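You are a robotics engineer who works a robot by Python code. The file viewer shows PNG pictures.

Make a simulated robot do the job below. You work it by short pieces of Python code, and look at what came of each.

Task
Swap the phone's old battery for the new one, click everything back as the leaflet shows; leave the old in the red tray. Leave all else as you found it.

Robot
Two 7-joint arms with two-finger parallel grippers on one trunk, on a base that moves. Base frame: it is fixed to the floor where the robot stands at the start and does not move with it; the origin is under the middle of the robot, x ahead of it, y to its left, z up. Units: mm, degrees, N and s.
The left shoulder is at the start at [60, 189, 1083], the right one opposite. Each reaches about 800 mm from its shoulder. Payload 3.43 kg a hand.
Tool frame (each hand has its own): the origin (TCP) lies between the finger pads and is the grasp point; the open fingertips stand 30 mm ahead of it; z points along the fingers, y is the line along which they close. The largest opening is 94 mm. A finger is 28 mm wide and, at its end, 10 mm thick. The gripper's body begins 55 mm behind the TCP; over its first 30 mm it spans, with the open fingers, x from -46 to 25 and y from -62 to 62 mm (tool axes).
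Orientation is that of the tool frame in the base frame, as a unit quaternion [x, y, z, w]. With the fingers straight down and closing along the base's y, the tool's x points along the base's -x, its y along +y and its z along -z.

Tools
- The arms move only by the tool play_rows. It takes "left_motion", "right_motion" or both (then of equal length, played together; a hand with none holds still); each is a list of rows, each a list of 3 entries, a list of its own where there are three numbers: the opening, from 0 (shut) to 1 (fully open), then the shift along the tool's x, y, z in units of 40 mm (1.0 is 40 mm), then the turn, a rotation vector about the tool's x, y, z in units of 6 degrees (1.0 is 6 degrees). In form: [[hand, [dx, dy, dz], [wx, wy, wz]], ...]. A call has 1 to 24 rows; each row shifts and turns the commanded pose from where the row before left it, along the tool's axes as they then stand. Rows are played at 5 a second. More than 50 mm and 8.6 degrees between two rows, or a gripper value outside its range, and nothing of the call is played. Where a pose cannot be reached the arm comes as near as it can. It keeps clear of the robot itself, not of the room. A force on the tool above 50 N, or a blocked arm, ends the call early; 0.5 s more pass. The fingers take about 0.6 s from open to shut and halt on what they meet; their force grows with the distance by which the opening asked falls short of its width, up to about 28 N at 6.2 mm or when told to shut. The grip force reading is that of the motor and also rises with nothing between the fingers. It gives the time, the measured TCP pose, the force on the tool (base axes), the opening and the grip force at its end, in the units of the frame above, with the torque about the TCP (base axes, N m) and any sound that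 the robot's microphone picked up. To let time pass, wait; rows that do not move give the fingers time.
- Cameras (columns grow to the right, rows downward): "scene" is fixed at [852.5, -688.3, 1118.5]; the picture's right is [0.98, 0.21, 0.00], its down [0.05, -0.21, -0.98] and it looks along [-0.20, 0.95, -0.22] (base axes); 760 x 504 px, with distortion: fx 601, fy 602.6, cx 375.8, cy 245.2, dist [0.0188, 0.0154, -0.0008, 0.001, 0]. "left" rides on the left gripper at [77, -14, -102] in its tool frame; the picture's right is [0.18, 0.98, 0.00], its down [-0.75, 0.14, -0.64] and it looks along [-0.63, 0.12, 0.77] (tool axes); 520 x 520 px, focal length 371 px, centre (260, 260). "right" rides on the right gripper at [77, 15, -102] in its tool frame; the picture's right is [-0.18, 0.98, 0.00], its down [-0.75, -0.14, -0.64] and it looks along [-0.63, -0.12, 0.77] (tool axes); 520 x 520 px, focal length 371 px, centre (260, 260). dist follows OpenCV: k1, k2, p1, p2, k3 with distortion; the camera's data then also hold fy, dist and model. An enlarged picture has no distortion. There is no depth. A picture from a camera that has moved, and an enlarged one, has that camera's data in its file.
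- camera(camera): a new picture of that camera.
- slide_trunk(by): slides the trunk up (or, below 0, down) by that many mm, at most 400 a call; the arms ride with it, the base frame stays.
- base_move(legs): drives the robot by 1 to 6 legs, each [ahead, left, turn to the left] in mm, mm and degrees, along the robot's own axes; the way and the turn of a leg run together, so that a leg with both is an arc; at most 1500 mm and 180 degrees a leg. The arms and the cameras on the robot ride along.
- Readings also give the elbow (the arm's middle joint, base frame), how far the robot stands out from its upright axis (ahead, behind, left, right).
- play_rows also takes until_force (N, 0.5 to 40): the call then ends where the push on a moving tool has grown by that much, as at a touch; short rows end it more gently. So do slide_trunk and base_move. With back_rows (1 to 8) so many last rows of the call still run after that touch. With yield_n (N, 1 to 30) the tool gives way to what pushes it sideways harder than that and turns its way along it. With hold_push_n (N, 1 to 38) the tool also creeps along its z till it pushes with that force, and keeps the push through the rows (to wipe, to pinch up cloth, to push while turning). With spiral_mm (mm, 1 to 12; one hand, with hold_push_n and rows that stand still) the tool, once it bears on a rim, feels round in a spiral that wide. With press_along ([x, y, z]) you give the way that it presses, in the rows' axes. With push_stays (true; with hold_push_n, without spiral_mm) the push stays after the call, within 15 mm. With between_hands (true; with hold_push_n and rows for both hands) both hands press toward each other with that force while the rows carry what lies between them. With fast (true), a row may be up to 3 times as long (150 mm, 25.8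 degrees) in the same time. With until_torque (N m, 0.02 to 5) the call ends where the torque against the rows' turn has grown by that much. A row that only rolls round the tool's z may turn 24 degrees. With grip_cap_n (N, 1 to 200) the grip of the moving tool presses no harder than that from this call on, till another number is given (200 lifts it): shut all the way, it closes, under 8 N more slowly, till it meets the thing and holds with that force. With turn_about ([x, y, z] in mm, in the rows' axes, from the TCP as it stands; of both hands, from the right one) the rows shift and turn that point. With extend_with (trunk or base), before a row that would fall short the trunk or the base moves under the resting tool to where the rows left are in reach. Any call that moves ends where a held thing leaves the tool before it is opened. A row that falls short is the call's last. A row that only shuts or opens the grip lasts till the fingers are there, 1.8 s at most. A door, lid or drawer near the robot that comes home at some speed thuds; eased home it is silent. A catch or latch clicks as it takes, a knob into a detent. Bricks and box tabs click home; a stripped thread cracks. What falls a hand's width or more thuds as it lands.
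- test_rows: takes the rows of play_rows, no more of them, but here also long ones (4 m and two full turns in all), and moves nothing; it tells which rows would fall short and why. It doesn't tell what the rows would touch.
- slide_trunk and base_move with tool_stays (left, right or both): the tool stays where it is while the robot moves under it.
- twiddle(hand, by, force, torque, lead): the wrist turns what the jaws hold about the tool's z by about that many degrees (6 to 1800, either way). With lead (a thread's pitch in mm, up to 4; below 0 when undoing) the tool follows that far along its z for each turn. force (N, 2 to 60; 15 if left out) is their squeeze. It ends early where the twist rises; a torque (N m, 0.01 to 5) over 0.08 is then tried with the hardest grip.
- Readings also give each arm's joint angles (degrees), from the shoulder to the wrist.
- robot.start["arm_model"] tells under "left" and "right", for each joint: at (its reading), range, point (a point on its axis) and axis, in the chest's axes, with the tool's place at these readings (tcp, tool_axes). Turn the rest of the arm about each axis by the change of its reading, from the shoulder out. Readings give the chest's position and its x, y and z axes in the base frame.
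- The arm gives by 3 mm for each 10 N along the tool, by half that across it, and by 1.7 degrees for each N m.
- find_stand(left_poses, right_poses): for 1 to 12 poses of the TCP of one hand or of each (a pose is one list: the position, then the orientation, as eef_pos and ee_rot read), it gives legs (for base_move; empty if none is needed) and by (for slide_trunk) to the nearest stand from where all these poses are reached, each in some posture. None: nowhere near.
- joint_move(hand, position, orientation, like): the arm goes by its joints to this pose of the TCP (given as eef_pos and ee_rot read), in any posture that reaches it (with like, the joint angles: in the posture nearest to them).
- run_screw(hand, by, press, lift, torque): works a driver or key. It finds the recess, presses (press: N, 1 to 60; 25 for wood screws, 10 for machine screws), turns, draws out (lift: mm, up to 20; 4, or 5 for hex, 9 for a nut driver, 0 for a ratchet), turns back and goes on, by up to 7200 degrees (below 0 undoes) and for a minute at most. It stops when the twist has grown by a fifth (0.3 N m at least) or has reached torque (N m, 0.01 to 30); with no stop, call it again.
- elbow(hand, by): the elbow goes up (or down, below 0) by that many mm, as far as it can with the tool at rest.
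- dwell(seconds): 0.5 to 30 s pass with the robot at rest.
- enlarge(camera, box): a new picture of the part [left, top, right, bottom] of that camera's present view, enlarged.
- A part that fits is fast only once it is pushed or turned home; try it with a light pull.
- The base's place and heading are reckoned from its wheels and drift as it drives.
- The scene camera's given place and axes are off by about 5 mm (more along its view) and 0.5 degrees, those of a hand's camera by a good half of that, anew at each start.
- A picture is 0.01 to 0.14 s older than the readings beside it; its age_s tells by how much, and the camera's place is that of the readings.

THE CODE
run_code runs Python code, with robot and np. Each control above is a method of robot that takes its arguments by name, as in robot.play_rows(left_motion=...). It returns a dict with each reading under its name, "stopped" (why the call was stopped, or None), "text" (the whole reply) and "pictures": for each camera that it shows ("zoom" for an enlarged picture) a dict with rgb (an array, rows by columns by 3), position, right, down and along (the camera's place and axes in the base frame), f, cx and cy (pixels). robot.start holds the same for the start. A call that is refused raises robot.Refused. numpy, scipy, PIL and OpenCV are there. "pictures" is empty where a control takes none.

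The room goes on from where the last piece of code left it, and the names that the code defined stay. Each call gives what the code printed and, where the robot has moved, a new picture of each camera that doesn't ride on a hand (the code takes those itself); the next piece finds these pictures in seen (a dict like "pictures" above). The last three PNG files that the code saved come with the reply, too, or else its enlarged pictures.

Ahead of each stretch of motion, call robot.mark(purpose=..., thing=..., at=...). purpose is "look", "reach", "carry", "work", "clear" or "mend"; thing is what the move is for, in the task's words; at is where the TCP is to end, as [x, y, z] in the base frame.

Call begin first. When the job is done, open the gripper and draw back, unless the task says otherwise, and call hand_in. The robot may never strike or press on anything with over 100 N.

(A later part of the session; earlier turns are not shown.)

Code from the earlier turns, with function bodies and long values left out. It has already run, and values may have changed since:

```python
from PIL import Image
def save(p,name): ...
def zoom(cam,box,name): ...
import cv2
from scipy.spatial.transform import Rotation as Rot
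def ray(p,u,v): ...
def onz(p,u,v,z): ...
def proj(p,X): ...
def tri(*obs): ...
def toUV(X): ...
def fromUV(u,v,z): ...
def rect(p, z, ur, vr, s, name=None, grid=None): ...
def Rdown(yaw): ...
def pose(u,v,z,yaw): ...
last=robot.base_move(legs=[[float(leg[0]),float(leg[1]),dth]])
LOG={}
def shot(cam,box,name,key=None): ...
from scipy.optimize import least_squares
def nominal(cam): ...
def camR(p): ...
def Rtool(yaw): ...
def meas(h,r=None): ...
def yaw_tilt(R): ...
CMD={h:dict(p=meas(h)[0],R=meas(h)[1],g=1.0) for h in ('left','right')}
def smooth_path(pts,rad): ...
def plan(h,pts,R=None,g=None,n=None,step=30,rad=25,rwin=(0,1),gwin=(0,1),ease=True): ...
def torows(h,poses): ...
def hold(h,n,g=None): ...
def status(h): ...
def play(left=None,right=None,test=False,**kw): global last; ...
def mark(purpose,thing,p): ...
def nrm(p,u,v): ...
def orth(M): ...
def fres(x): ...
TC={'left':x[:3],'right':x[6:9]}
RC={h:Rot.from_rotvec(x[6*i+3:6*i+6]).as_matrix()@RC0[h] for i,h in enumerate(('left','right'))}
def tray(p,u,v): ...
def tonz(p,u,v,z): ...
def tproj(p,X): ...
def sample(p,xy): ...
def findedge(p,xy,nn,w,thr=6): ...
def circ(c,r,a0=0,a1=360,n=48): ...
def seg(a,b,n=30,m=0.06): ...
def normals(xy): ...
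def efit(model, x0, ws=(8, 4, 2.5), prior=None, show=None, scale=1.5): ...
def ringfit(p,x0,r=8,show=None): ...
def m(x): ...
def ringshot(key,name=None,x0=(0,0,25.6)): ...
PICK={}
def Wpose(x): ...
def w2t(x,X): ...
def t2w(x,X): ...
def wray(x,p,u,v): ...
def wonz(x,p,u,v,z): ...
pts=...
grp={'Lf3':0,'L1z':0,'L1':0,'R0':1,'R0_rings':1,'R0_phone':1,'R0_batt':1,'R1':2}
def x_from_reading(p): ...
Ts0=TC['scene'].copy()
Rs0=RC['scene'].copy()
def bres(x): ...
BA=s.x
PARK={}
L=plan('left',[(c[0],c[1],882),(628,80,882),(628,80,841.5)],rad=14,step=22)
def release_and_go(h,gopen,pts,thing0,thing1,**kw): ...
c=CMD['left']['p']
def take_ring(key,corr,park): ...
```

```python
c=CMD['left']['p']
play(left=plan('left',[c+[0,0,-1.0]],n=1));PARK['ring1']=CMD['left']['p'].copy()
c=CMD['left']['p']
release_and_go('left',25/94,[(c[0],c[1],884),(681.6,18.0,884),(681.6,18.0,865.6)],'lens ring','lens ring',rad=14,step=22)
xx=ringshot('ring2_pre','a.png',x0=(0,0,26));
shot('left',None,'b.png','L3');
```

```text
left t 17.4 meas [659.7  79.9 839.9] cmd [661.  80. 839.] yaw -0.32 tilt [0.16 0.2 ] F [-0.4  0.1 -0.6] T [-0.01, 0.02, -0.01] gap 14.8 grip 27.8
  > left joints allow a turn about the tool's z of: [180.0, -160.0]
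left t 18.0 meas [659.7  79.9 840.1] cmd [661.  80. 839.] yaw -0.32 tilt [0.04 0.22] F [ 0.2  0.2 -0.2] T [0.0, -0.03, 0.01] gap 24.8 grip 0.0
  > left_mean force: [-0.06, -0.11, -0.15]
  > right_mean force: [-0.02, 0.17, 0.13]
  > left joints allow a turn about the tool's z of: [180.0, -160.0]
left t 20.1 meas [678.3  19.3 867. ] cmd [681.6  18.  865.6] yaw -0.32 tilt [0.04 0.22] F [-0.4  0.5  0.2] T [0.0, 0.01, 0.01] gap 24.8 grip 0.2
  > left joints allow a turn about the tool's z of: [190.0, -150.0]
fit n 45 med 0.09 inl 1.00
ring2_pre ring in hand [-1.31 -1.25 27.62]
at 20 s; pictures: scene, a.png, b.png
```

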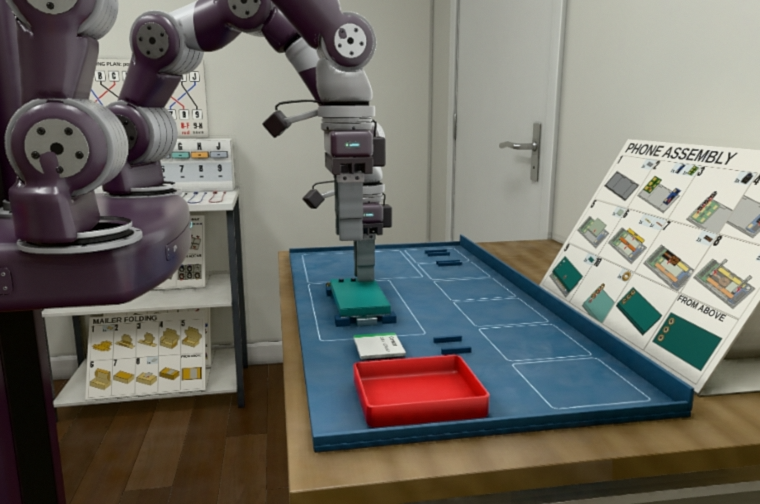

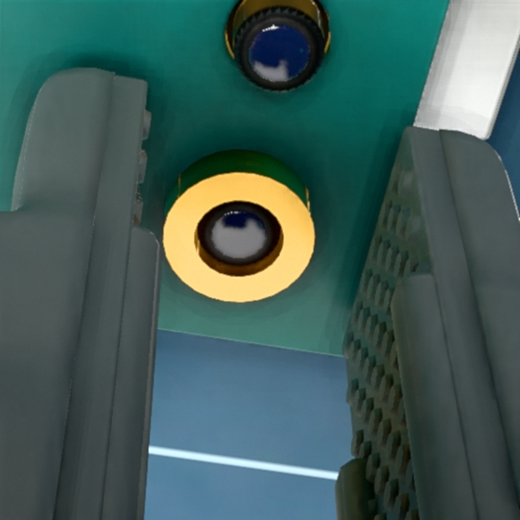

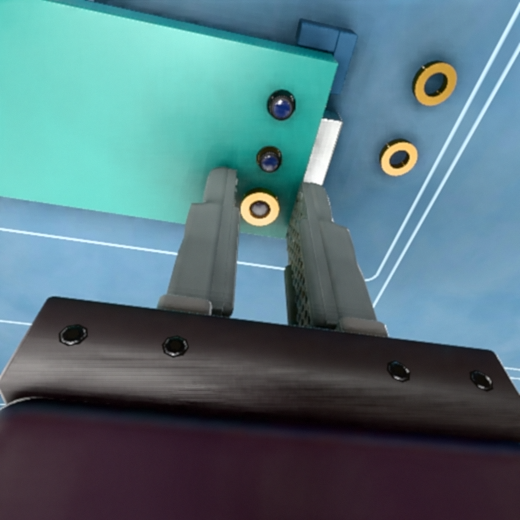

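```python
take_ring('ring2',[1.2,-1.0,-1.7],(694,80,838.6))
```

```text
left t 20.9 meas [679.8  18.7 866.1] cmd [682.8  17.  863.9] yaw -0.32 tilt [-0.16  0.38] F [-0.8  0.1  0.2] T [0.06, -0.04, -0.02] gap 14.6 grip 27.6
  > left joints allow a turn about the tool's z of: [190.0, -150.0]
fit n 31 med 0.18 inl 0.94
ring2_grip ring in hand [ 0.3  -0.13 25.47]
left t 21.7 meas [683.   19.1 871.1] cmd [682.8  17.  869.9] yaw -0.32 tilt [-0.27  0.4 ] F [ 0.  -0.2 -0.3] T [-0.05, 0.03, 0.03] gap 14.6 grip 27.9
  > left joints allow a turn about the tool's z of: [190.0, -150.0]
  > heard: pop
left t 23.6 meas [692.   81.9 839.7] cmd [694.   80.  838.6] yaw -0.10 tilt [0.04 0.22] F [0.1 0.1 0.3] T [-0.02, 0.02, -0.05] gap 14.6 grip 27.8
  > left joints allow a turn about the tool's z of: [180.0, -160.0]
fit n 33 med 0.20 inl 0.94
ring2_park ring in hand [ 0.37 -0.13 25.33]
at 24 s; pictures: scene, a.png
```

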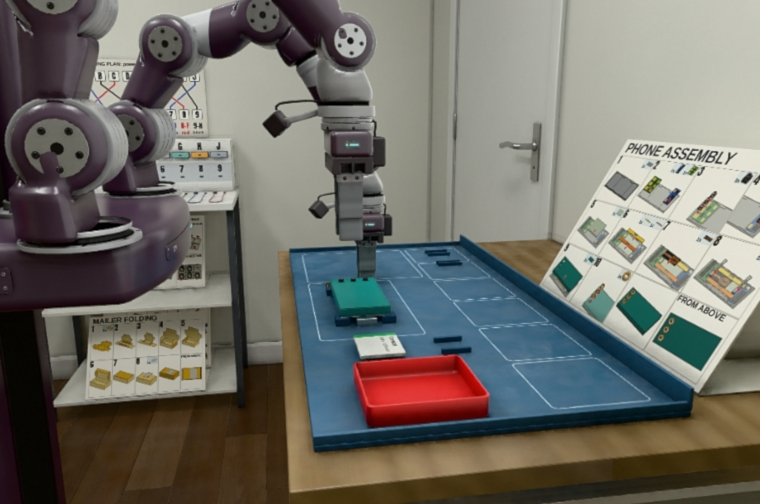

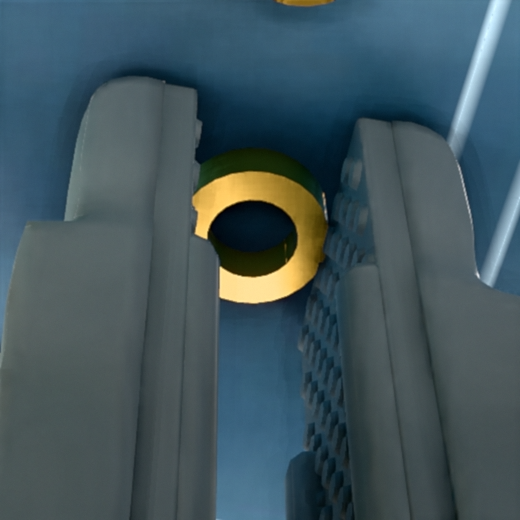

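```python
c=CMD['left']['p']
mark('clear','lens ring',c);play(left=hold('left',1,25/94))
L=plan('left',[(c[0],c[1],886)],n=2,ease=False)
sv=dict(CMD['left']);CMD['left']=dict(p=L[-1][0],R=L[-1][1],g=L[-1][2])
L+=plan('left',[(690,60,898),(660.5,-44,898),(660.5,-44,856)],R=-90.4,g=92/94,n=14,rad=30,rwin=(0,11/14),gwin=(0,0.55))
CMD['left']=sv
for q in L: print(q[0].round(0),round(yaw_tilt(q[1])[0]),round(q[2]*94))
play(left=L,test=True)
```

```text
left t 24.4 meas [691.8  81.9 840.1] cmd [694.   80.  838.6] yaw -0.32 tilt [0.04 0.22] F [ 0.2 -0.1  1.1] T [-0.01, 0.04, 0.03] gap 24.7 grip 0.0
  > left_mean force: [-0.2, -0.31, 0.03]
  > right_mean force: [0.1, 0.01, 0.17]
  > left joints allow a turn about the tool's z of: [180.0, -160.0]
[694.  80. 862.] 0 25
[694.  80. 886.] 0 25
[693.  74. 890.] -8 34
[691.  66. 894.] -17 42
[689.  56. 896.] -25 51
[685.  44. 898.] -33 60
[682.  31. 898.] -41 69
[678.  17. 898.] -49 77
[674.   3. 898.] -58 86
[670. -11. 898.] -66 92
[666. -24. 897.] -74 92
[663. -36. 893.] -82 92
[661. -43. 883.] -90 92
[660. -44. 872.] -90 92
[660. -44. 863.] -90 92
[660. -44. 856.] -90 92
every row is in reach
at 24 s; pictures: scene
```

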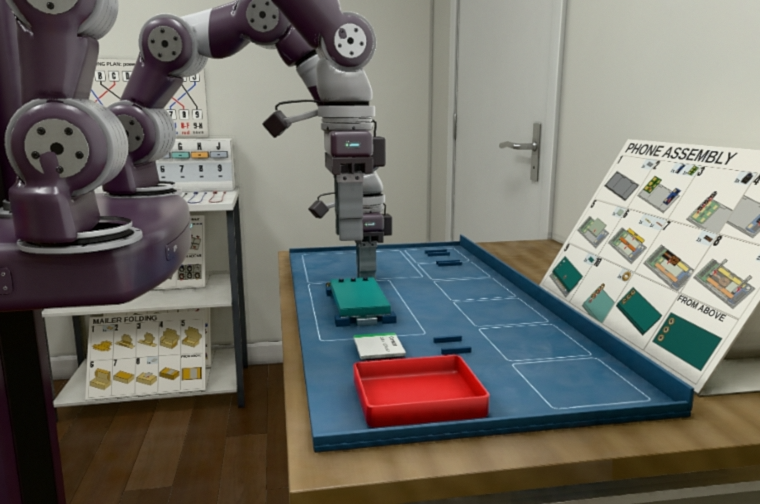

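```python
PARK['ring2']=CMD['left']['p'].copy()
mark('reach','back cover',L[-1][0]);play(left=L)
shot('left',None,'a.png','cover_pre')
shot('right',None,'b.png')
shot('scene',[305,262,415,335],'c.png','S4');
```

```text
left t 28.0 meas [659.1 -42.8 855.5] cmd [660.5 -44.  856. ] yaw -90.49 tilt [0.09 0.48] F [ 0.6 -0.2 -0.1] T [-0.01, 0.01, -0.01] gap 91.9 grip 0.1
  > left joints allow a turn about the tool's z of: [110.0, -230.0]
at 28 s; pictures: scene, a.png, b.png, c.png
```

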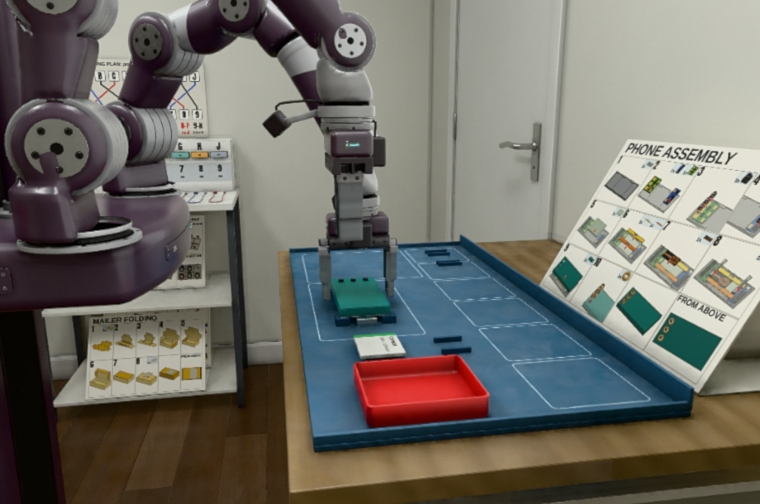

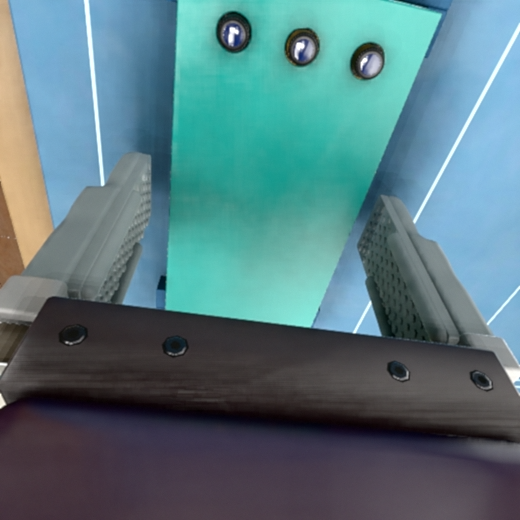

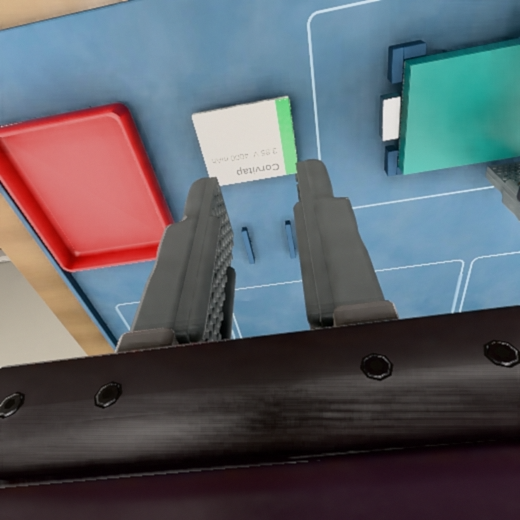

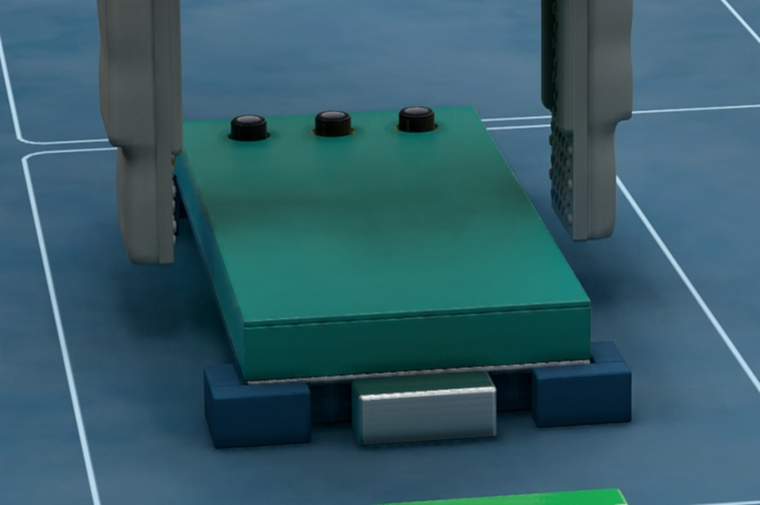

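```python
def rz(a):
    a=np.radians(a);return np.array([[np.cos(a),-np.sin(a),0],[np.sin(a),np.cos(a),0],[0,0,1]])
def cover_model(p,x,W=75.6):
    # x: centre of the middle barrel at cover-top level (tool frame), yaw
    R=rz(x[3]);f=lambda C:C@R.T+x[:3]
    return [(p,f(seg((12,-W/2,0),(-120,-W/2,0),40))),(p,f(seg((12,W/2,0),(-120,W/2,0),40))),(p,f(seg((15.8,18,0),(15.8,W/2,0),20)))]
p=LOG['cover_pre']
print([tonz(p,*uv,21).round(1) for uv in ((178,10),(167,300),(442,13),(313,324))],[tonz(p,*uv,16.5).round(1) for uv in ((234,35),(303,50),(368,64))])
xc=efit(lambda x:cover_model(p,x),[61,0,21,0],ws=(6,3,2),show='a.png');print(xc.round(2))
shot('left',[200,0,400,200],'b.png','cover_pre_z');
```

```text
[array([ 64.2, -37.2,  21. ]), array([-56.7, -37.2,  21. ]), array([77.4, 37.1, 21. ]), array([-60.9,  38.3,  21. ])] [array([ 61.8, -20.5,  16.5]), array([61.7, -0.2, 16.5]), array([61.7, 19.8, 16.5])]
fit n 87 med 0.29 inl 0.99
[61.9   0.16 22.2   0.  ]
at 28 s; pictures: a.png, b.png
```

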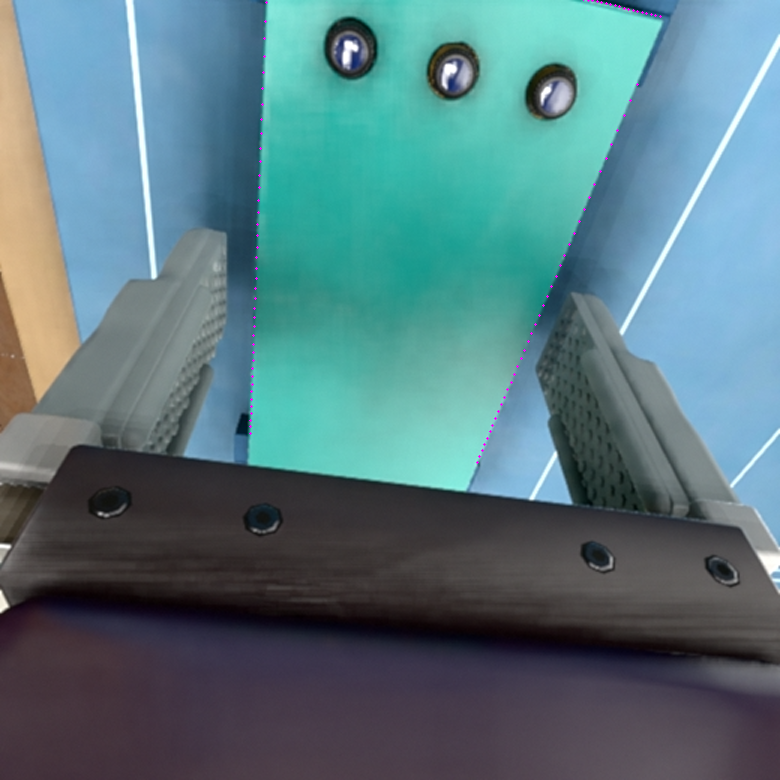

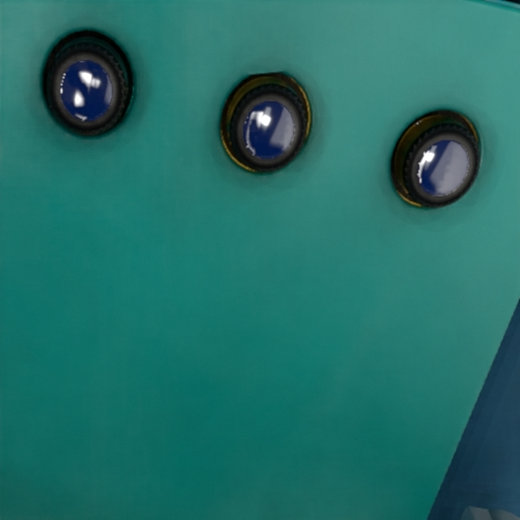

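```python
c=CMD['left']['p']
L=plan('left',[c+[0,0,-1.3]],g=81/94,n=1);L+=[(L[-1][0],L[-1][1],0.0)]
mark('reach','back cover',L[-1][0]);play(left=L)
PICK['cover']=dict(cmd=CMD['left']['p'].copy())
p=shot('left',None,None,'cover_gripF');shot('left',[200,0,400,200],None,'cover_grip_z');shot('scene',[305,262,415,335],None,'cover_grip_S');shot('right',[350,20,520,190],None,'cover_grip_R')
print(efit(lambda x:cover_model(p,x),[61.9,0,21,0],ws=(4,2)).round(2))
c=CMD['left']['p'];mark('work','back cover',c+[0,0,10])
play(left=plan('left',[c+[0,0,10]],n=5,ease=False),until_force=30)
p=shot('left',None,'a.png','cover_up');shot('left',[200,0,400,200],'b.png');shot('scene',[305,262,415,335],'c.png')
print(efit(lambda x:cover_model(p,x),[61.9,0,21,0],ws=(4,2)).round(2))
```

```text
left t 29.0 meas [659.3 -42.9 855.1] cmd [660.5 -44.  854.7] yaw -90.40 tilt [-0.13  0.19] F [0.5 1.6 2.8] T [0.04, -0.04, 0.04] gap 75.6 grip 27.8
  > left joints allow a turn about the tool's z of: [110.0, -230.0]
fit n 85 med 0.24 inl 1.00
[ 6.215e+01 -8.000e-02  2.154e+01  3.000e-02]
left t 30.3 meas [657.3 -42.9 864. ] cmd [660.5 -44.  864.7] yaw -90.49 tilt [-0.13  0.19] F [0.  1.2 0. ] T [-0.02, 0.02, -0.01] gap 75.6 grip 27.8
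  > left joints allow a turn about the tool's z of: [110.0, -230.0]
  > heard: pop
fit n 82 med 0.21 inl 1.00
[ 6.208e+01 -6.000e-02  2.161e+01  6.000e-02]
at 30 s; pictures: scene, a.png, b.png, c.png
```

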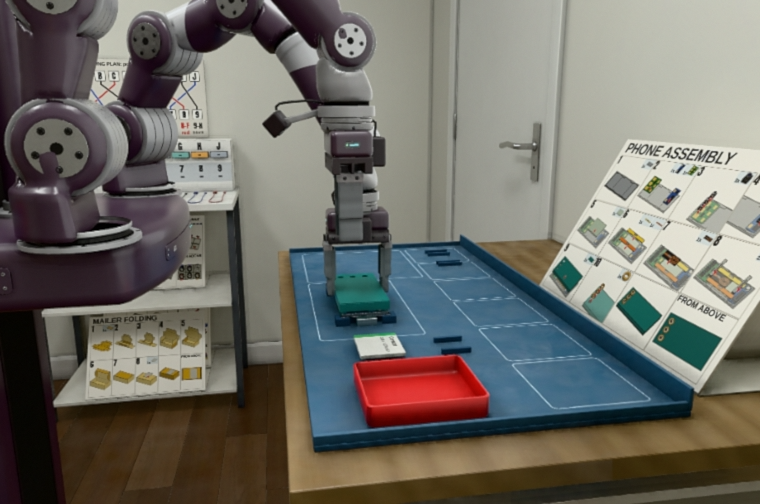

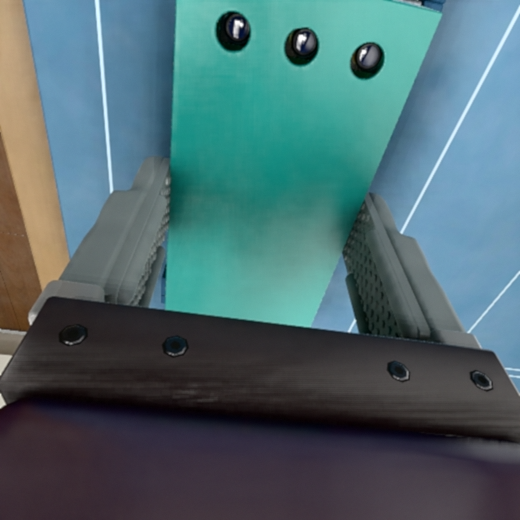

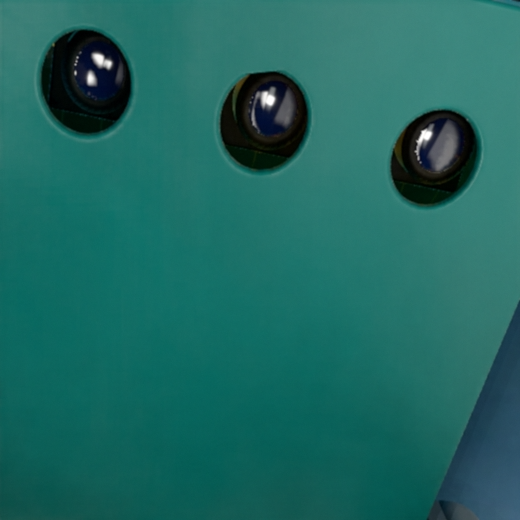

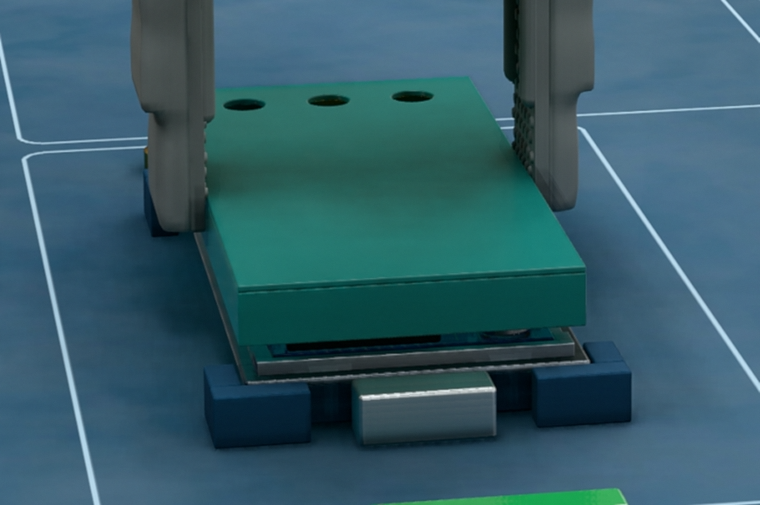

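```python
c=CMD['left']['p']
L=plan('left',[(c[0],c[1],895),(660.5,190,895)],rad=22,n=11)
Rr=hold('right',3)+plan('right',[(660,-88,925)],R=-0.2,g=20/94,n=8)
mark('carry','back cover',L[-1][0]);play(left=L,right=Rr)
shot('right',None,'a.png','R2')
shot('right',[170,30,470,270],'b.png','R2z')
shot('scene',[305,262,415,335],'c.png','S5');
```

```text
left t 34.1 meas [660.3 190.  894.1] cmd [660.5 190.  895. ] yaw -90.40 tilt [-0.16  0.03] F [-0.1  0.1 -0.4] T [0.0, 0.0, 0.01] gap 75.6 grip 28.5
right t 34.1 meas [660.5 -88.8 926.9] cmd [660. -88. 925.] yaw -0.21 tilt [ 0.07 -0.25] F [ 0.2 -0.7 -0.3] T [-0.01, 0.02, -0.01] gap 19.9 grip 0.0
  > left joints allow a turn about the tool's z of: [70.0, -260.0]
  > right joints allow a turn about the tool's z of: [150.0, -190.0]
at 34 s; pictures: scene, a.png, b.png, c.png
```

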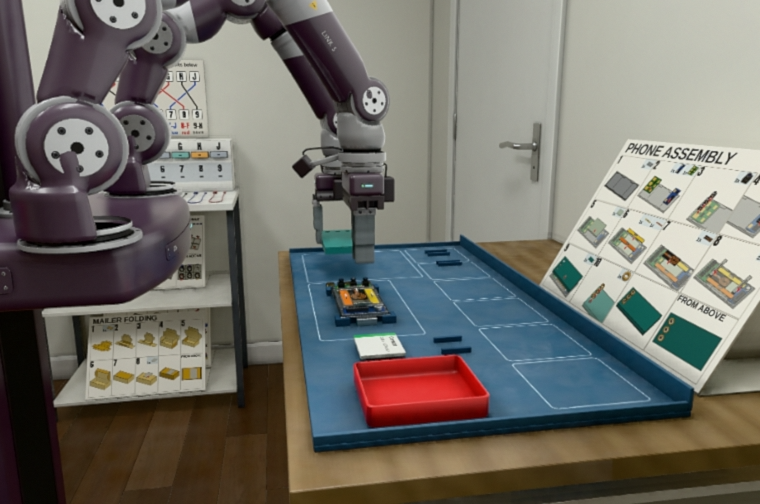

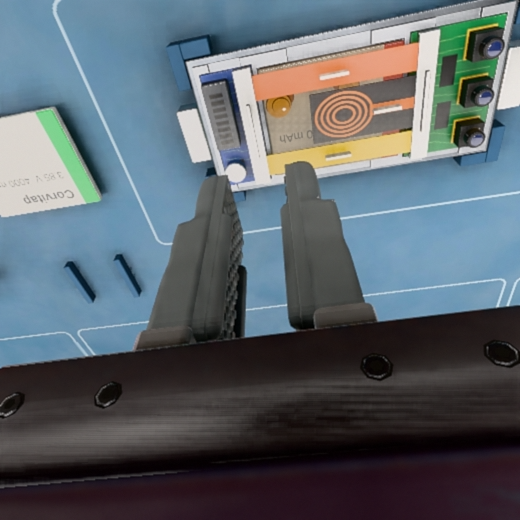

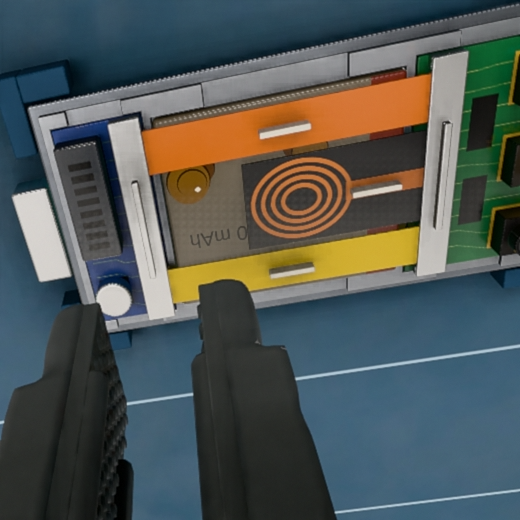

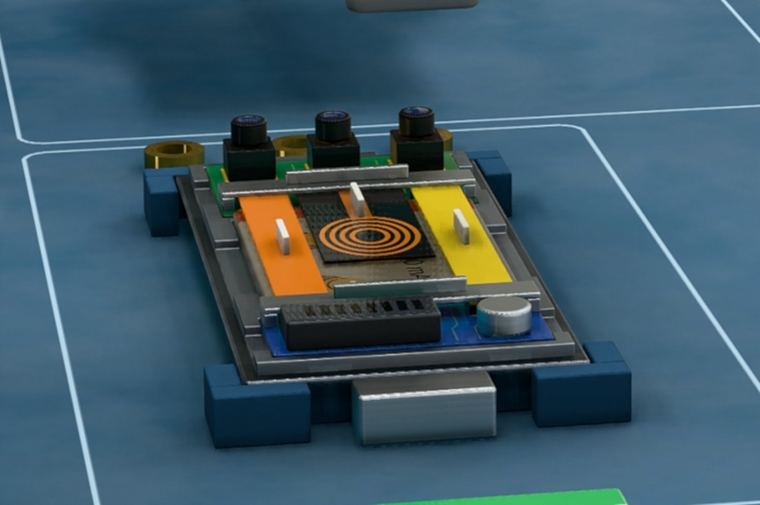

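```python
shot('right',[180,50,320,190],'a.png','R2a')
shot('right',[300,30,440,170],'b.png','R2b')
shot('right',[380,20,520,160],'c.png','R2c')
for k,n in (('R2a','a.png'),('R2b','b.png'),('R2c','c.png')):
    Image.fromarray(cv2.resize(LOG[k]['rgb'],None,fx=2,fy=2,interpolation=cv2.INTER_CUBIC)).save(n)
```

```text
at 34 s; pictures: a.png, b.png, c.png
```

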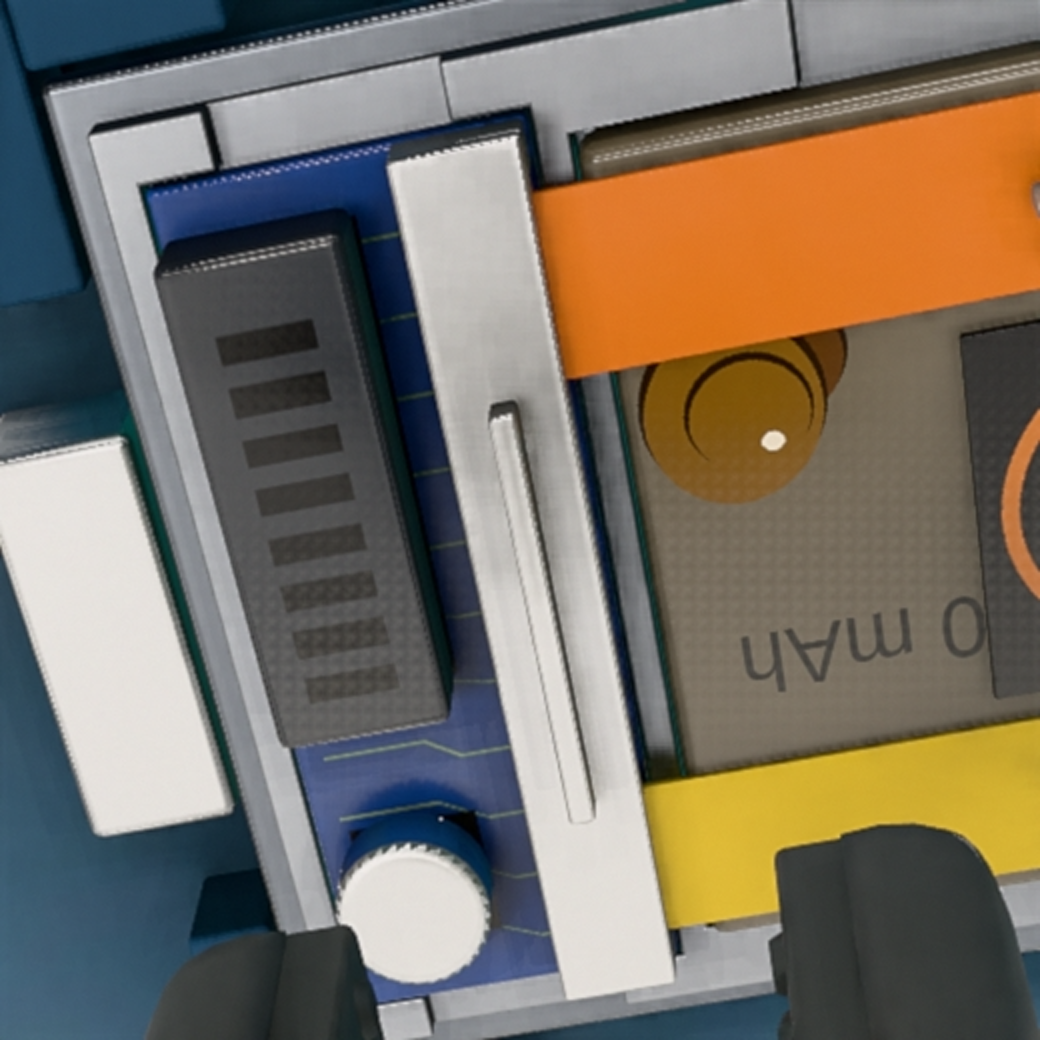

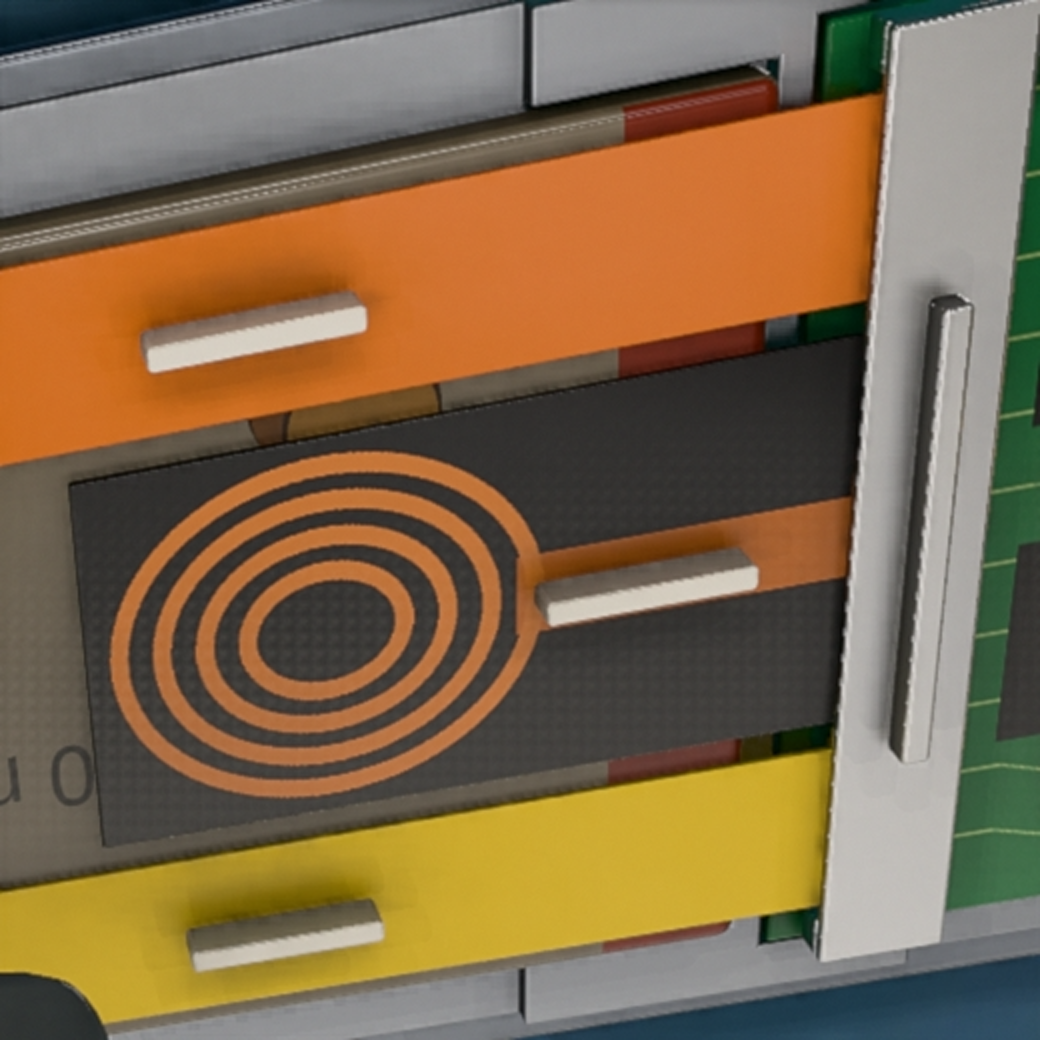

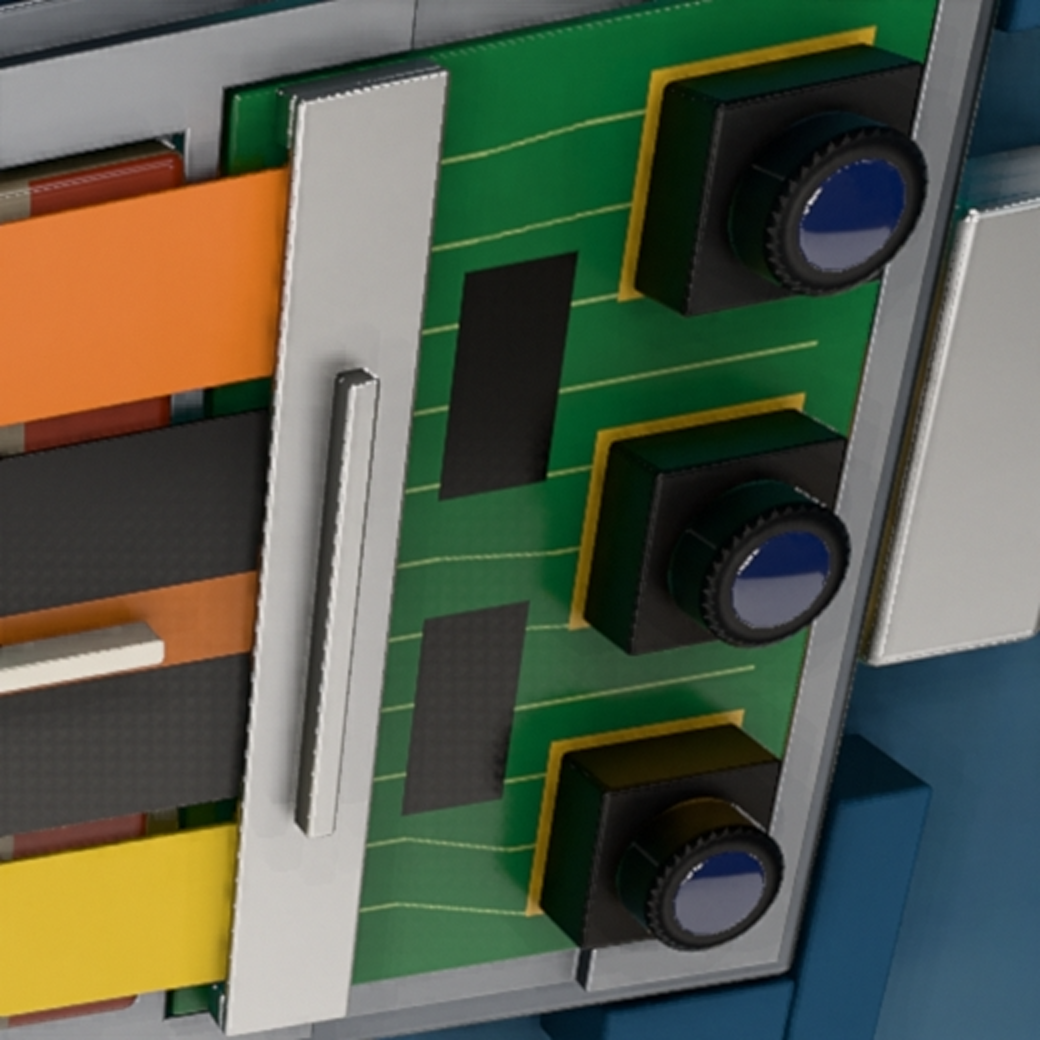

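```python
p=shot('scene',[325,274,400,324],None,'S5z')
Image.fromarray(cv2.resize(p['rgb'],None,fx=2,fy=2,interpolation=cv2.INTER_CUBIC)).save('a.png')
shot('left',None,'b.png','L_hold')
```

```text
at 34 s; pictures: a.png, b.png
```

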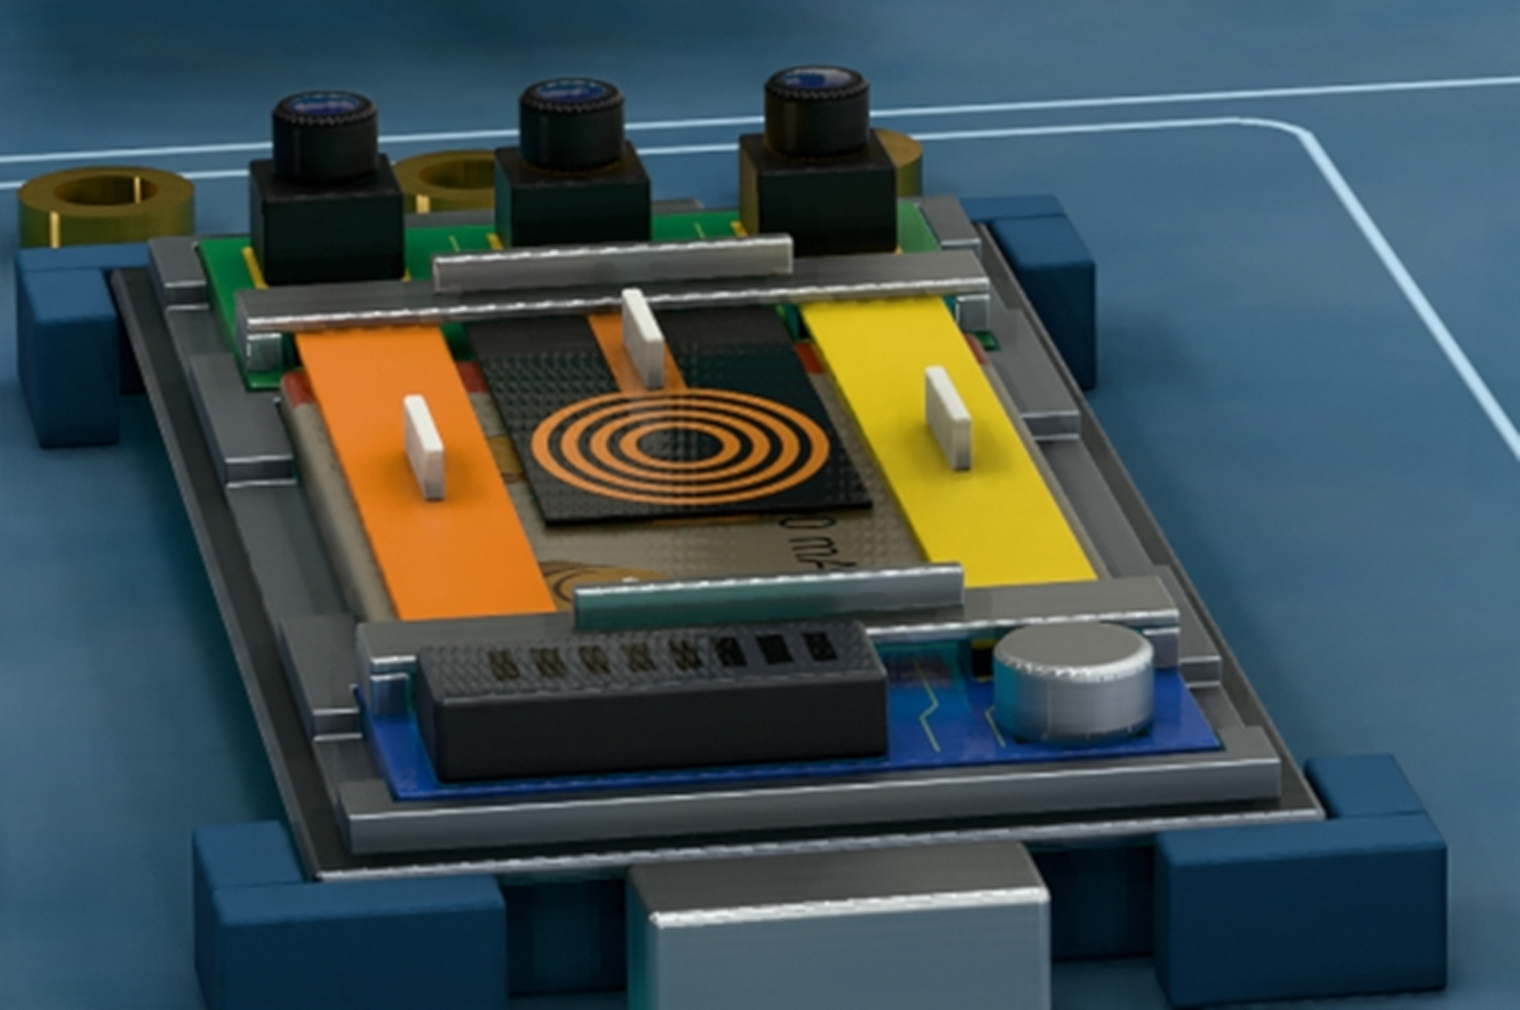

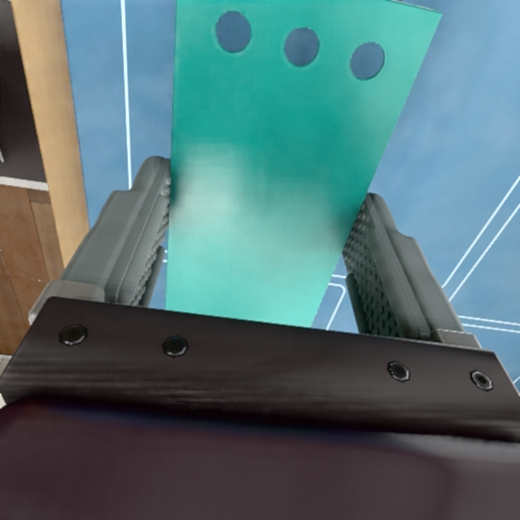

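```python
def P2(k,a,b): return [(k,a[0]/2,a[1]/2),('S5z',b[0]/2,b[1]/2)]
pts.update({
'B1a':P2('R2a',(389,161),(370,659)),'B1b':P2('R2a',(520,137),(357,624)),'B1c':P2('R2a',(567,998),(1178,612)),'B1d':P2('R2a',(675,981),(1163,577)),
'rib1a':P2('R2a',(502,418),(576,593)),'rib1b':P2('R2a',(581,822),(961,567)),
'spa':P2('R2a',(157,275),(441,702)),'spb':P2('R2a',(337,238),(418,649)),'spc':P2('R2a',(284,747),(886,673)),'spd':P2('R2a',(447,718),(862,622)),
'mot':P2('R2a',(413,915),(1073,649)),'frame':P2('R2a',(49,92),(317,876)),'rim':P2('R2a',(90,134),(350,816)),
'cla':P2('R2a',(126,437),(630,867)),'clb':P2('R2a',(94,835),(1048,888)),'clc':P2('R2a',(233,812),(1022,843)),
'ota':P2('R2b',(147,361),(434,449)),'otb':P2('R2b',(365,317),(413,397)),'cta':P2('R2b',(548,613),(654,337)),'ctb':P2('R2b',(757,577),(631,291)),
'yta':P2('R2b',(195,960),(962,419)),'ytb':P2('R2b',(382,926),(934,368)),'coa':P2('R2b',(70,484),(546,522)),'cob':P2('R2b',(104,846),(872,503)),
'B2a':P2('R2b',(892,27),(247,320)),'B2c':P2('R2b',(820,962),(989,281)),'B2d':P2('R2b',(941,941),(976,250)),
'rib2a':P2('R2b',(958,305),(436,260)),'rib2b':P2('R2b',(916,762),(792,238)),
'l0':P2('R2c',(853,215),(325,103)),'l1':P2('R2c',(781,580),(572,91)),'l2':P2('R2c',(720,893),(817,78))})
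pts['m_nr'].append(('R2',160,246));pts['b_fl'].append(('R2',52,107.5));pts['b_fr'].append(('R2',101,199.5))
grp.update({k:3 for k in ('R2','R2a','R2b','R2c')})
X0=[x_from_reading(LOG[k]) for k in ('L1','R0','R1','R2')];NG=4;names=list(pts)
def bres(x):
    TC['scene']=Ts0+x[0:3];RC['scene']=Rot.from_rotvec(np.radians(x[3:6])).as_matrix()@Rs0
    G=x[6:6+6*NG].reshape(NG,6);P=dict(zip(names,x[6+6*NG:].reshape(-1,3)));r=[]
    Rg=[Wpose(g) for g in G]
    for n in names:
        for k,u,v in pts[n]:
            p=LOG[k];Y=P[n] if p['cam']=='scene' else (P[n]-G[grp[k],:3])@Rg[grp[k]]
            r+=list((tproj(p,Y)[0]-[u,v])/1.0)
    for g in range(NG): r+=list((G[g]-X0[g])/[.8,.8,.8,.25,.25,.25])
    r+=list(x[0:3]/8)+list(x[3:6]/0.6)
    r+=[(np.linalg.norm(P['r0']-P['r2'])-42)/0.1]
    for i in range(3): r+=list((P['l%d'%i]-P['r%d'%i])[:2]/0.1)
    for Gp in (['r0','r1','r2'],['cfl','cfr','cnl','cnr'],['m_fl','m_nl','m_nr','m2'],['b_fl','b_fr','b_nl'],['B1a','B1b','B1c','B1d','B2a','B2c','B2d'],['rib1a','rib1b','rib2a','rib2b'],['ota','otb','yta','ytb'],['l0','l1','l2']):
        zz=np.array([P[n][2] for n in Gp]);r+=list((zz-zz.mean())/0.1)
    return np.array(r)
xi=[]
for n in names:
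    k,u,v=pts[n][0];xi+=list(wonz(X0[grp[k]],LOG[k],u,v,828))
s=least_squares(bres,np.r_[BA[18:24],np.ravel(X0),xi],loss='soft_l1',max_nfev=40);bres(s.x);BA2=s.x
np.set_printoptions(suppress=True,linewidth=150)
print(np.round(s.x[:6+6*NG].reshape(-1,6),2),np.abs(s.fun).max(),np.median(np.abs(s.fun)));print(np.round(X0[3],2))
PT=dict(zip(names,s.x[6+6*NG:].reshape(-1,3)));XR2=s.x[6+18:6+24]
for n in names: print(n,PT[n].round(2))
```

```text
[[  -8.65   -2.55    6.01   -0.5     0.58   -0.37]
 [ 637.96   21.25  892.51    0.24    0.28   -0.2 ]
 [ 593.41  -93.66 1049.53    0.07    0.02   -0.11]
 [ 623.72 -215.5   991.13   -0.28    0.44   -0.22]
 [ 660.42  -88.3   926.32   -0.58   -0.48   -0.34]] 27.26010244711121 0.3198285154614382
[660.71 -89.13 926.44  -0.28  -0.33  -0.07]
r0 [638.47  19.27 838.24]
r1 [659.52  19.18 838.21]
r2 [680.43  18.93 838.22]
cfl [621.97  35.2  832.84]
cfr [697.41  34.51 832.82]
cnl [ 620.24 -119.03  832.82]
cnr [ 695.61 -121.13  832.84]
m_fl [585.84  93.71 817.58]
m_nl [ 584.15 -177.78  817.57]
m_nr [ 728.59 -177.85  817.58]
m2 [587.08 101.95 817.58]
b_fl [ 628.28 -197.02  819.74]
b_fr [ 685.87 -197.83  819.72]
b_nl [ 627.56 -265.91  819.7 ]
B1a [627.38 -97.19 827.88]
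B1b [627.58 -88.55 827.88]
B1c [688.91 -98.   827.84]
B1d [689.27 -89.4  827.8 ]
rib1a [643.63 -93.19 830.9 ]
rib1b [673.09 -93.63 830.96]
spa [ 630.63 -113.6   830.07]
spb [ 630.64 -101.38  830.11]
spc [ 663.72 -114.01  830.12]
spd [ 663.93 -101.78  830.  ]
mot [ 679.02 -108.06  828.99]
frame [ 620.64 -119.53  819.38]
rim [ 623.14 -116.9   822.87]
cla [ 643.34 -121.32  819.06]
clb [ 672.32 -133.01  819.4 ]
clc [ 672.56 -121.75  818.9 ]
ota [637.7  -56.45 830.91]
otb [637.8  -42.58 830.89]
cta [658.82 -31.2  831.05]
ctb [659.12 -17.32 830.73]
yta [679.52 -56.78 830.86]
ytb [679.56 -43.11 830.84]
coa [645.68 -61.89 826.26]
cob [671.46 -62.22 826.21]
B2a [628.38  -9.95 827.85]
B2c [689.98 -10.54 827.79]
B2d [690.19  -1.76 827.75]
rib2a [644.38  -5.65 830.86]
rib2b [674.23  -5.82 830.89]
l0 [638.5   19.32 837.67]
l1 [659.52  19.23 837.66]
l2 [680.42  18.96 837.65]
at 34 s; pictures: none, as the robot has not moved
```

```python
x0=BA2.copy()
for i,n in enumerate(names):
    if n.startswith('m_') or n=='m2':
        k,u,v=pts[n][0];x0[30+3*i:33+3*i]=wonz(X0[grp[k]],LOG[k],u,v,808.3)
s=least_squares(bres,x0,max_nfev=15);s=least_squares(bres,s.x,loss='soft_l1',max_nfev=30);bres(s.x);BA2=s.x
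print(np.round(s.x[:6+6*NG].reshape(-1,6),2),np.abs(s.fun).max(),np.median(np.abs(s.fun)))
PT=dict(zip(names,s.x[6+6*NG:].reshape(-1,3)));XR2=s.x[6+18:6+24]
for n in names: print(n,PT[n].round(2),end=' | ')
```

```text
[[  -5.08   -3.38    2.71   -0.35    0.46   -0.1 ]
 [ 636.9    20.22  894.35    0.27    0.45    0.3 ]
 [ 593.23  -94.3  1050.17    0.25   -0.06   -0.05]
 [ 623.66 -216.19  991.38   -0.15    0.22   -0.22]
 [ 660.44  -89.32  926.37   -0.29   -0.4    -0.21]] 4.759896992325736 0.21735714198447909
r0 [637.88  18.56 838.3 ] | r1 [658.95  18.46 838.3 ] | r2 [679.86  18.21 838.32] | cfl [621.29  34.55 832.8 ] | cfr [696.77  33.98 832.82] | cnl [ 620.22 -120.29  832.75] | cnr [ 695.51 -122.01  832.81] | m_fl [586.33  99.83 807.92] | m_nl [ 584.84 -178.98  807.91] | m_nr [ 734.88 -180.72  807.92] | m2 [586.6  109.7  807.89] | b_fl [ 628.58 -198.27  819.45] | b_fr [ 686.29 -198.85  819.43] | b_nl [ 628.11 -267.46  819.41] | B1a [627.29 -98.27 827.8 ] | B1b [627.44 -89.63 827.78] | B1c [688.76 -98.75 827.77] | B1d [689.08 -90.15 827.74] | rib1a [643.51 -94.19 830.81] | rib1b [672.94 -94.46 830.89] | spa [ 630.64 -114.7   829.82] | spb [ 630.59 -102.45  829.88] | spc [ 663.7  -114.91  829.94] | spd [ 663.85 -102.66  829.84] | mot [ 678.95 -108.87  828.85] | frame [ 620.65 -120.67  819.13] | rim [ 623.15 -118.03  822.62] | cla [ 643.37 -122.34  818.82] | clb [ 672.38 -133.85  819.22] | clc [ 672.56 -122.56  818.77] | ota [637.42 -57.44 830.84] | otb [637.45 -43.56 830.82] | cta [658.39 -32.08 831.03] | ctb [658.62 -18.21 830.76] | yta [679.2  -57.56 830.81] | ytb [679.17 -43.89 830.8 ] | coa [645.43 -62.83 826.14] | cob [671.17 -63.05 826.16] | B2a [627.87 -10.91 827.8 ] | B2c [689.42 -11.27 827.76] | B2d [689.6   -2.49 827.74] | rib2a [643.84  -6.55 830.82] | rib2b [673.68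  -6.61 830.87] | l0 [637.93  18.57 837.41] | l1 [658.95  18.44 837.37] | l2 [679.84  18.22 837.38] |
at 34 s; pictures: none, as the robot has not moved
```

```python
YAW=89.6
Rr=plan('right',[(657.8,-93,866)],R=YAW,g=72/94,n=12,rwin=(0,11/12),gwin=(0,0.6))
play(right=Rr,test=True)
mark('reach','lower bracket',Rr[-1][0]);play(right=Rr)
shot('right',None,'a.png','B1_hov')
shot('right',[110,20,420,330],'b.png','B1_hovz')
shot('scene',[315,268,405,328],'c.png','S6');
```

```text
every row is in reach
right t 36.7 meas [656.2 -95.  866.6] cmd [657.8 -93.  866. ] yaw 89.19 tilt [-0.06 -0.32] F [ 1.  -0.7 -0.2] T [-0.01, 0.02, -0.04] gap 71.8 grip 0.1
  > right joints allow a turn about the tool's z of: [240.0, -100.0]
at 37 s; pictures: scene, a.png, b.png, c.png
```

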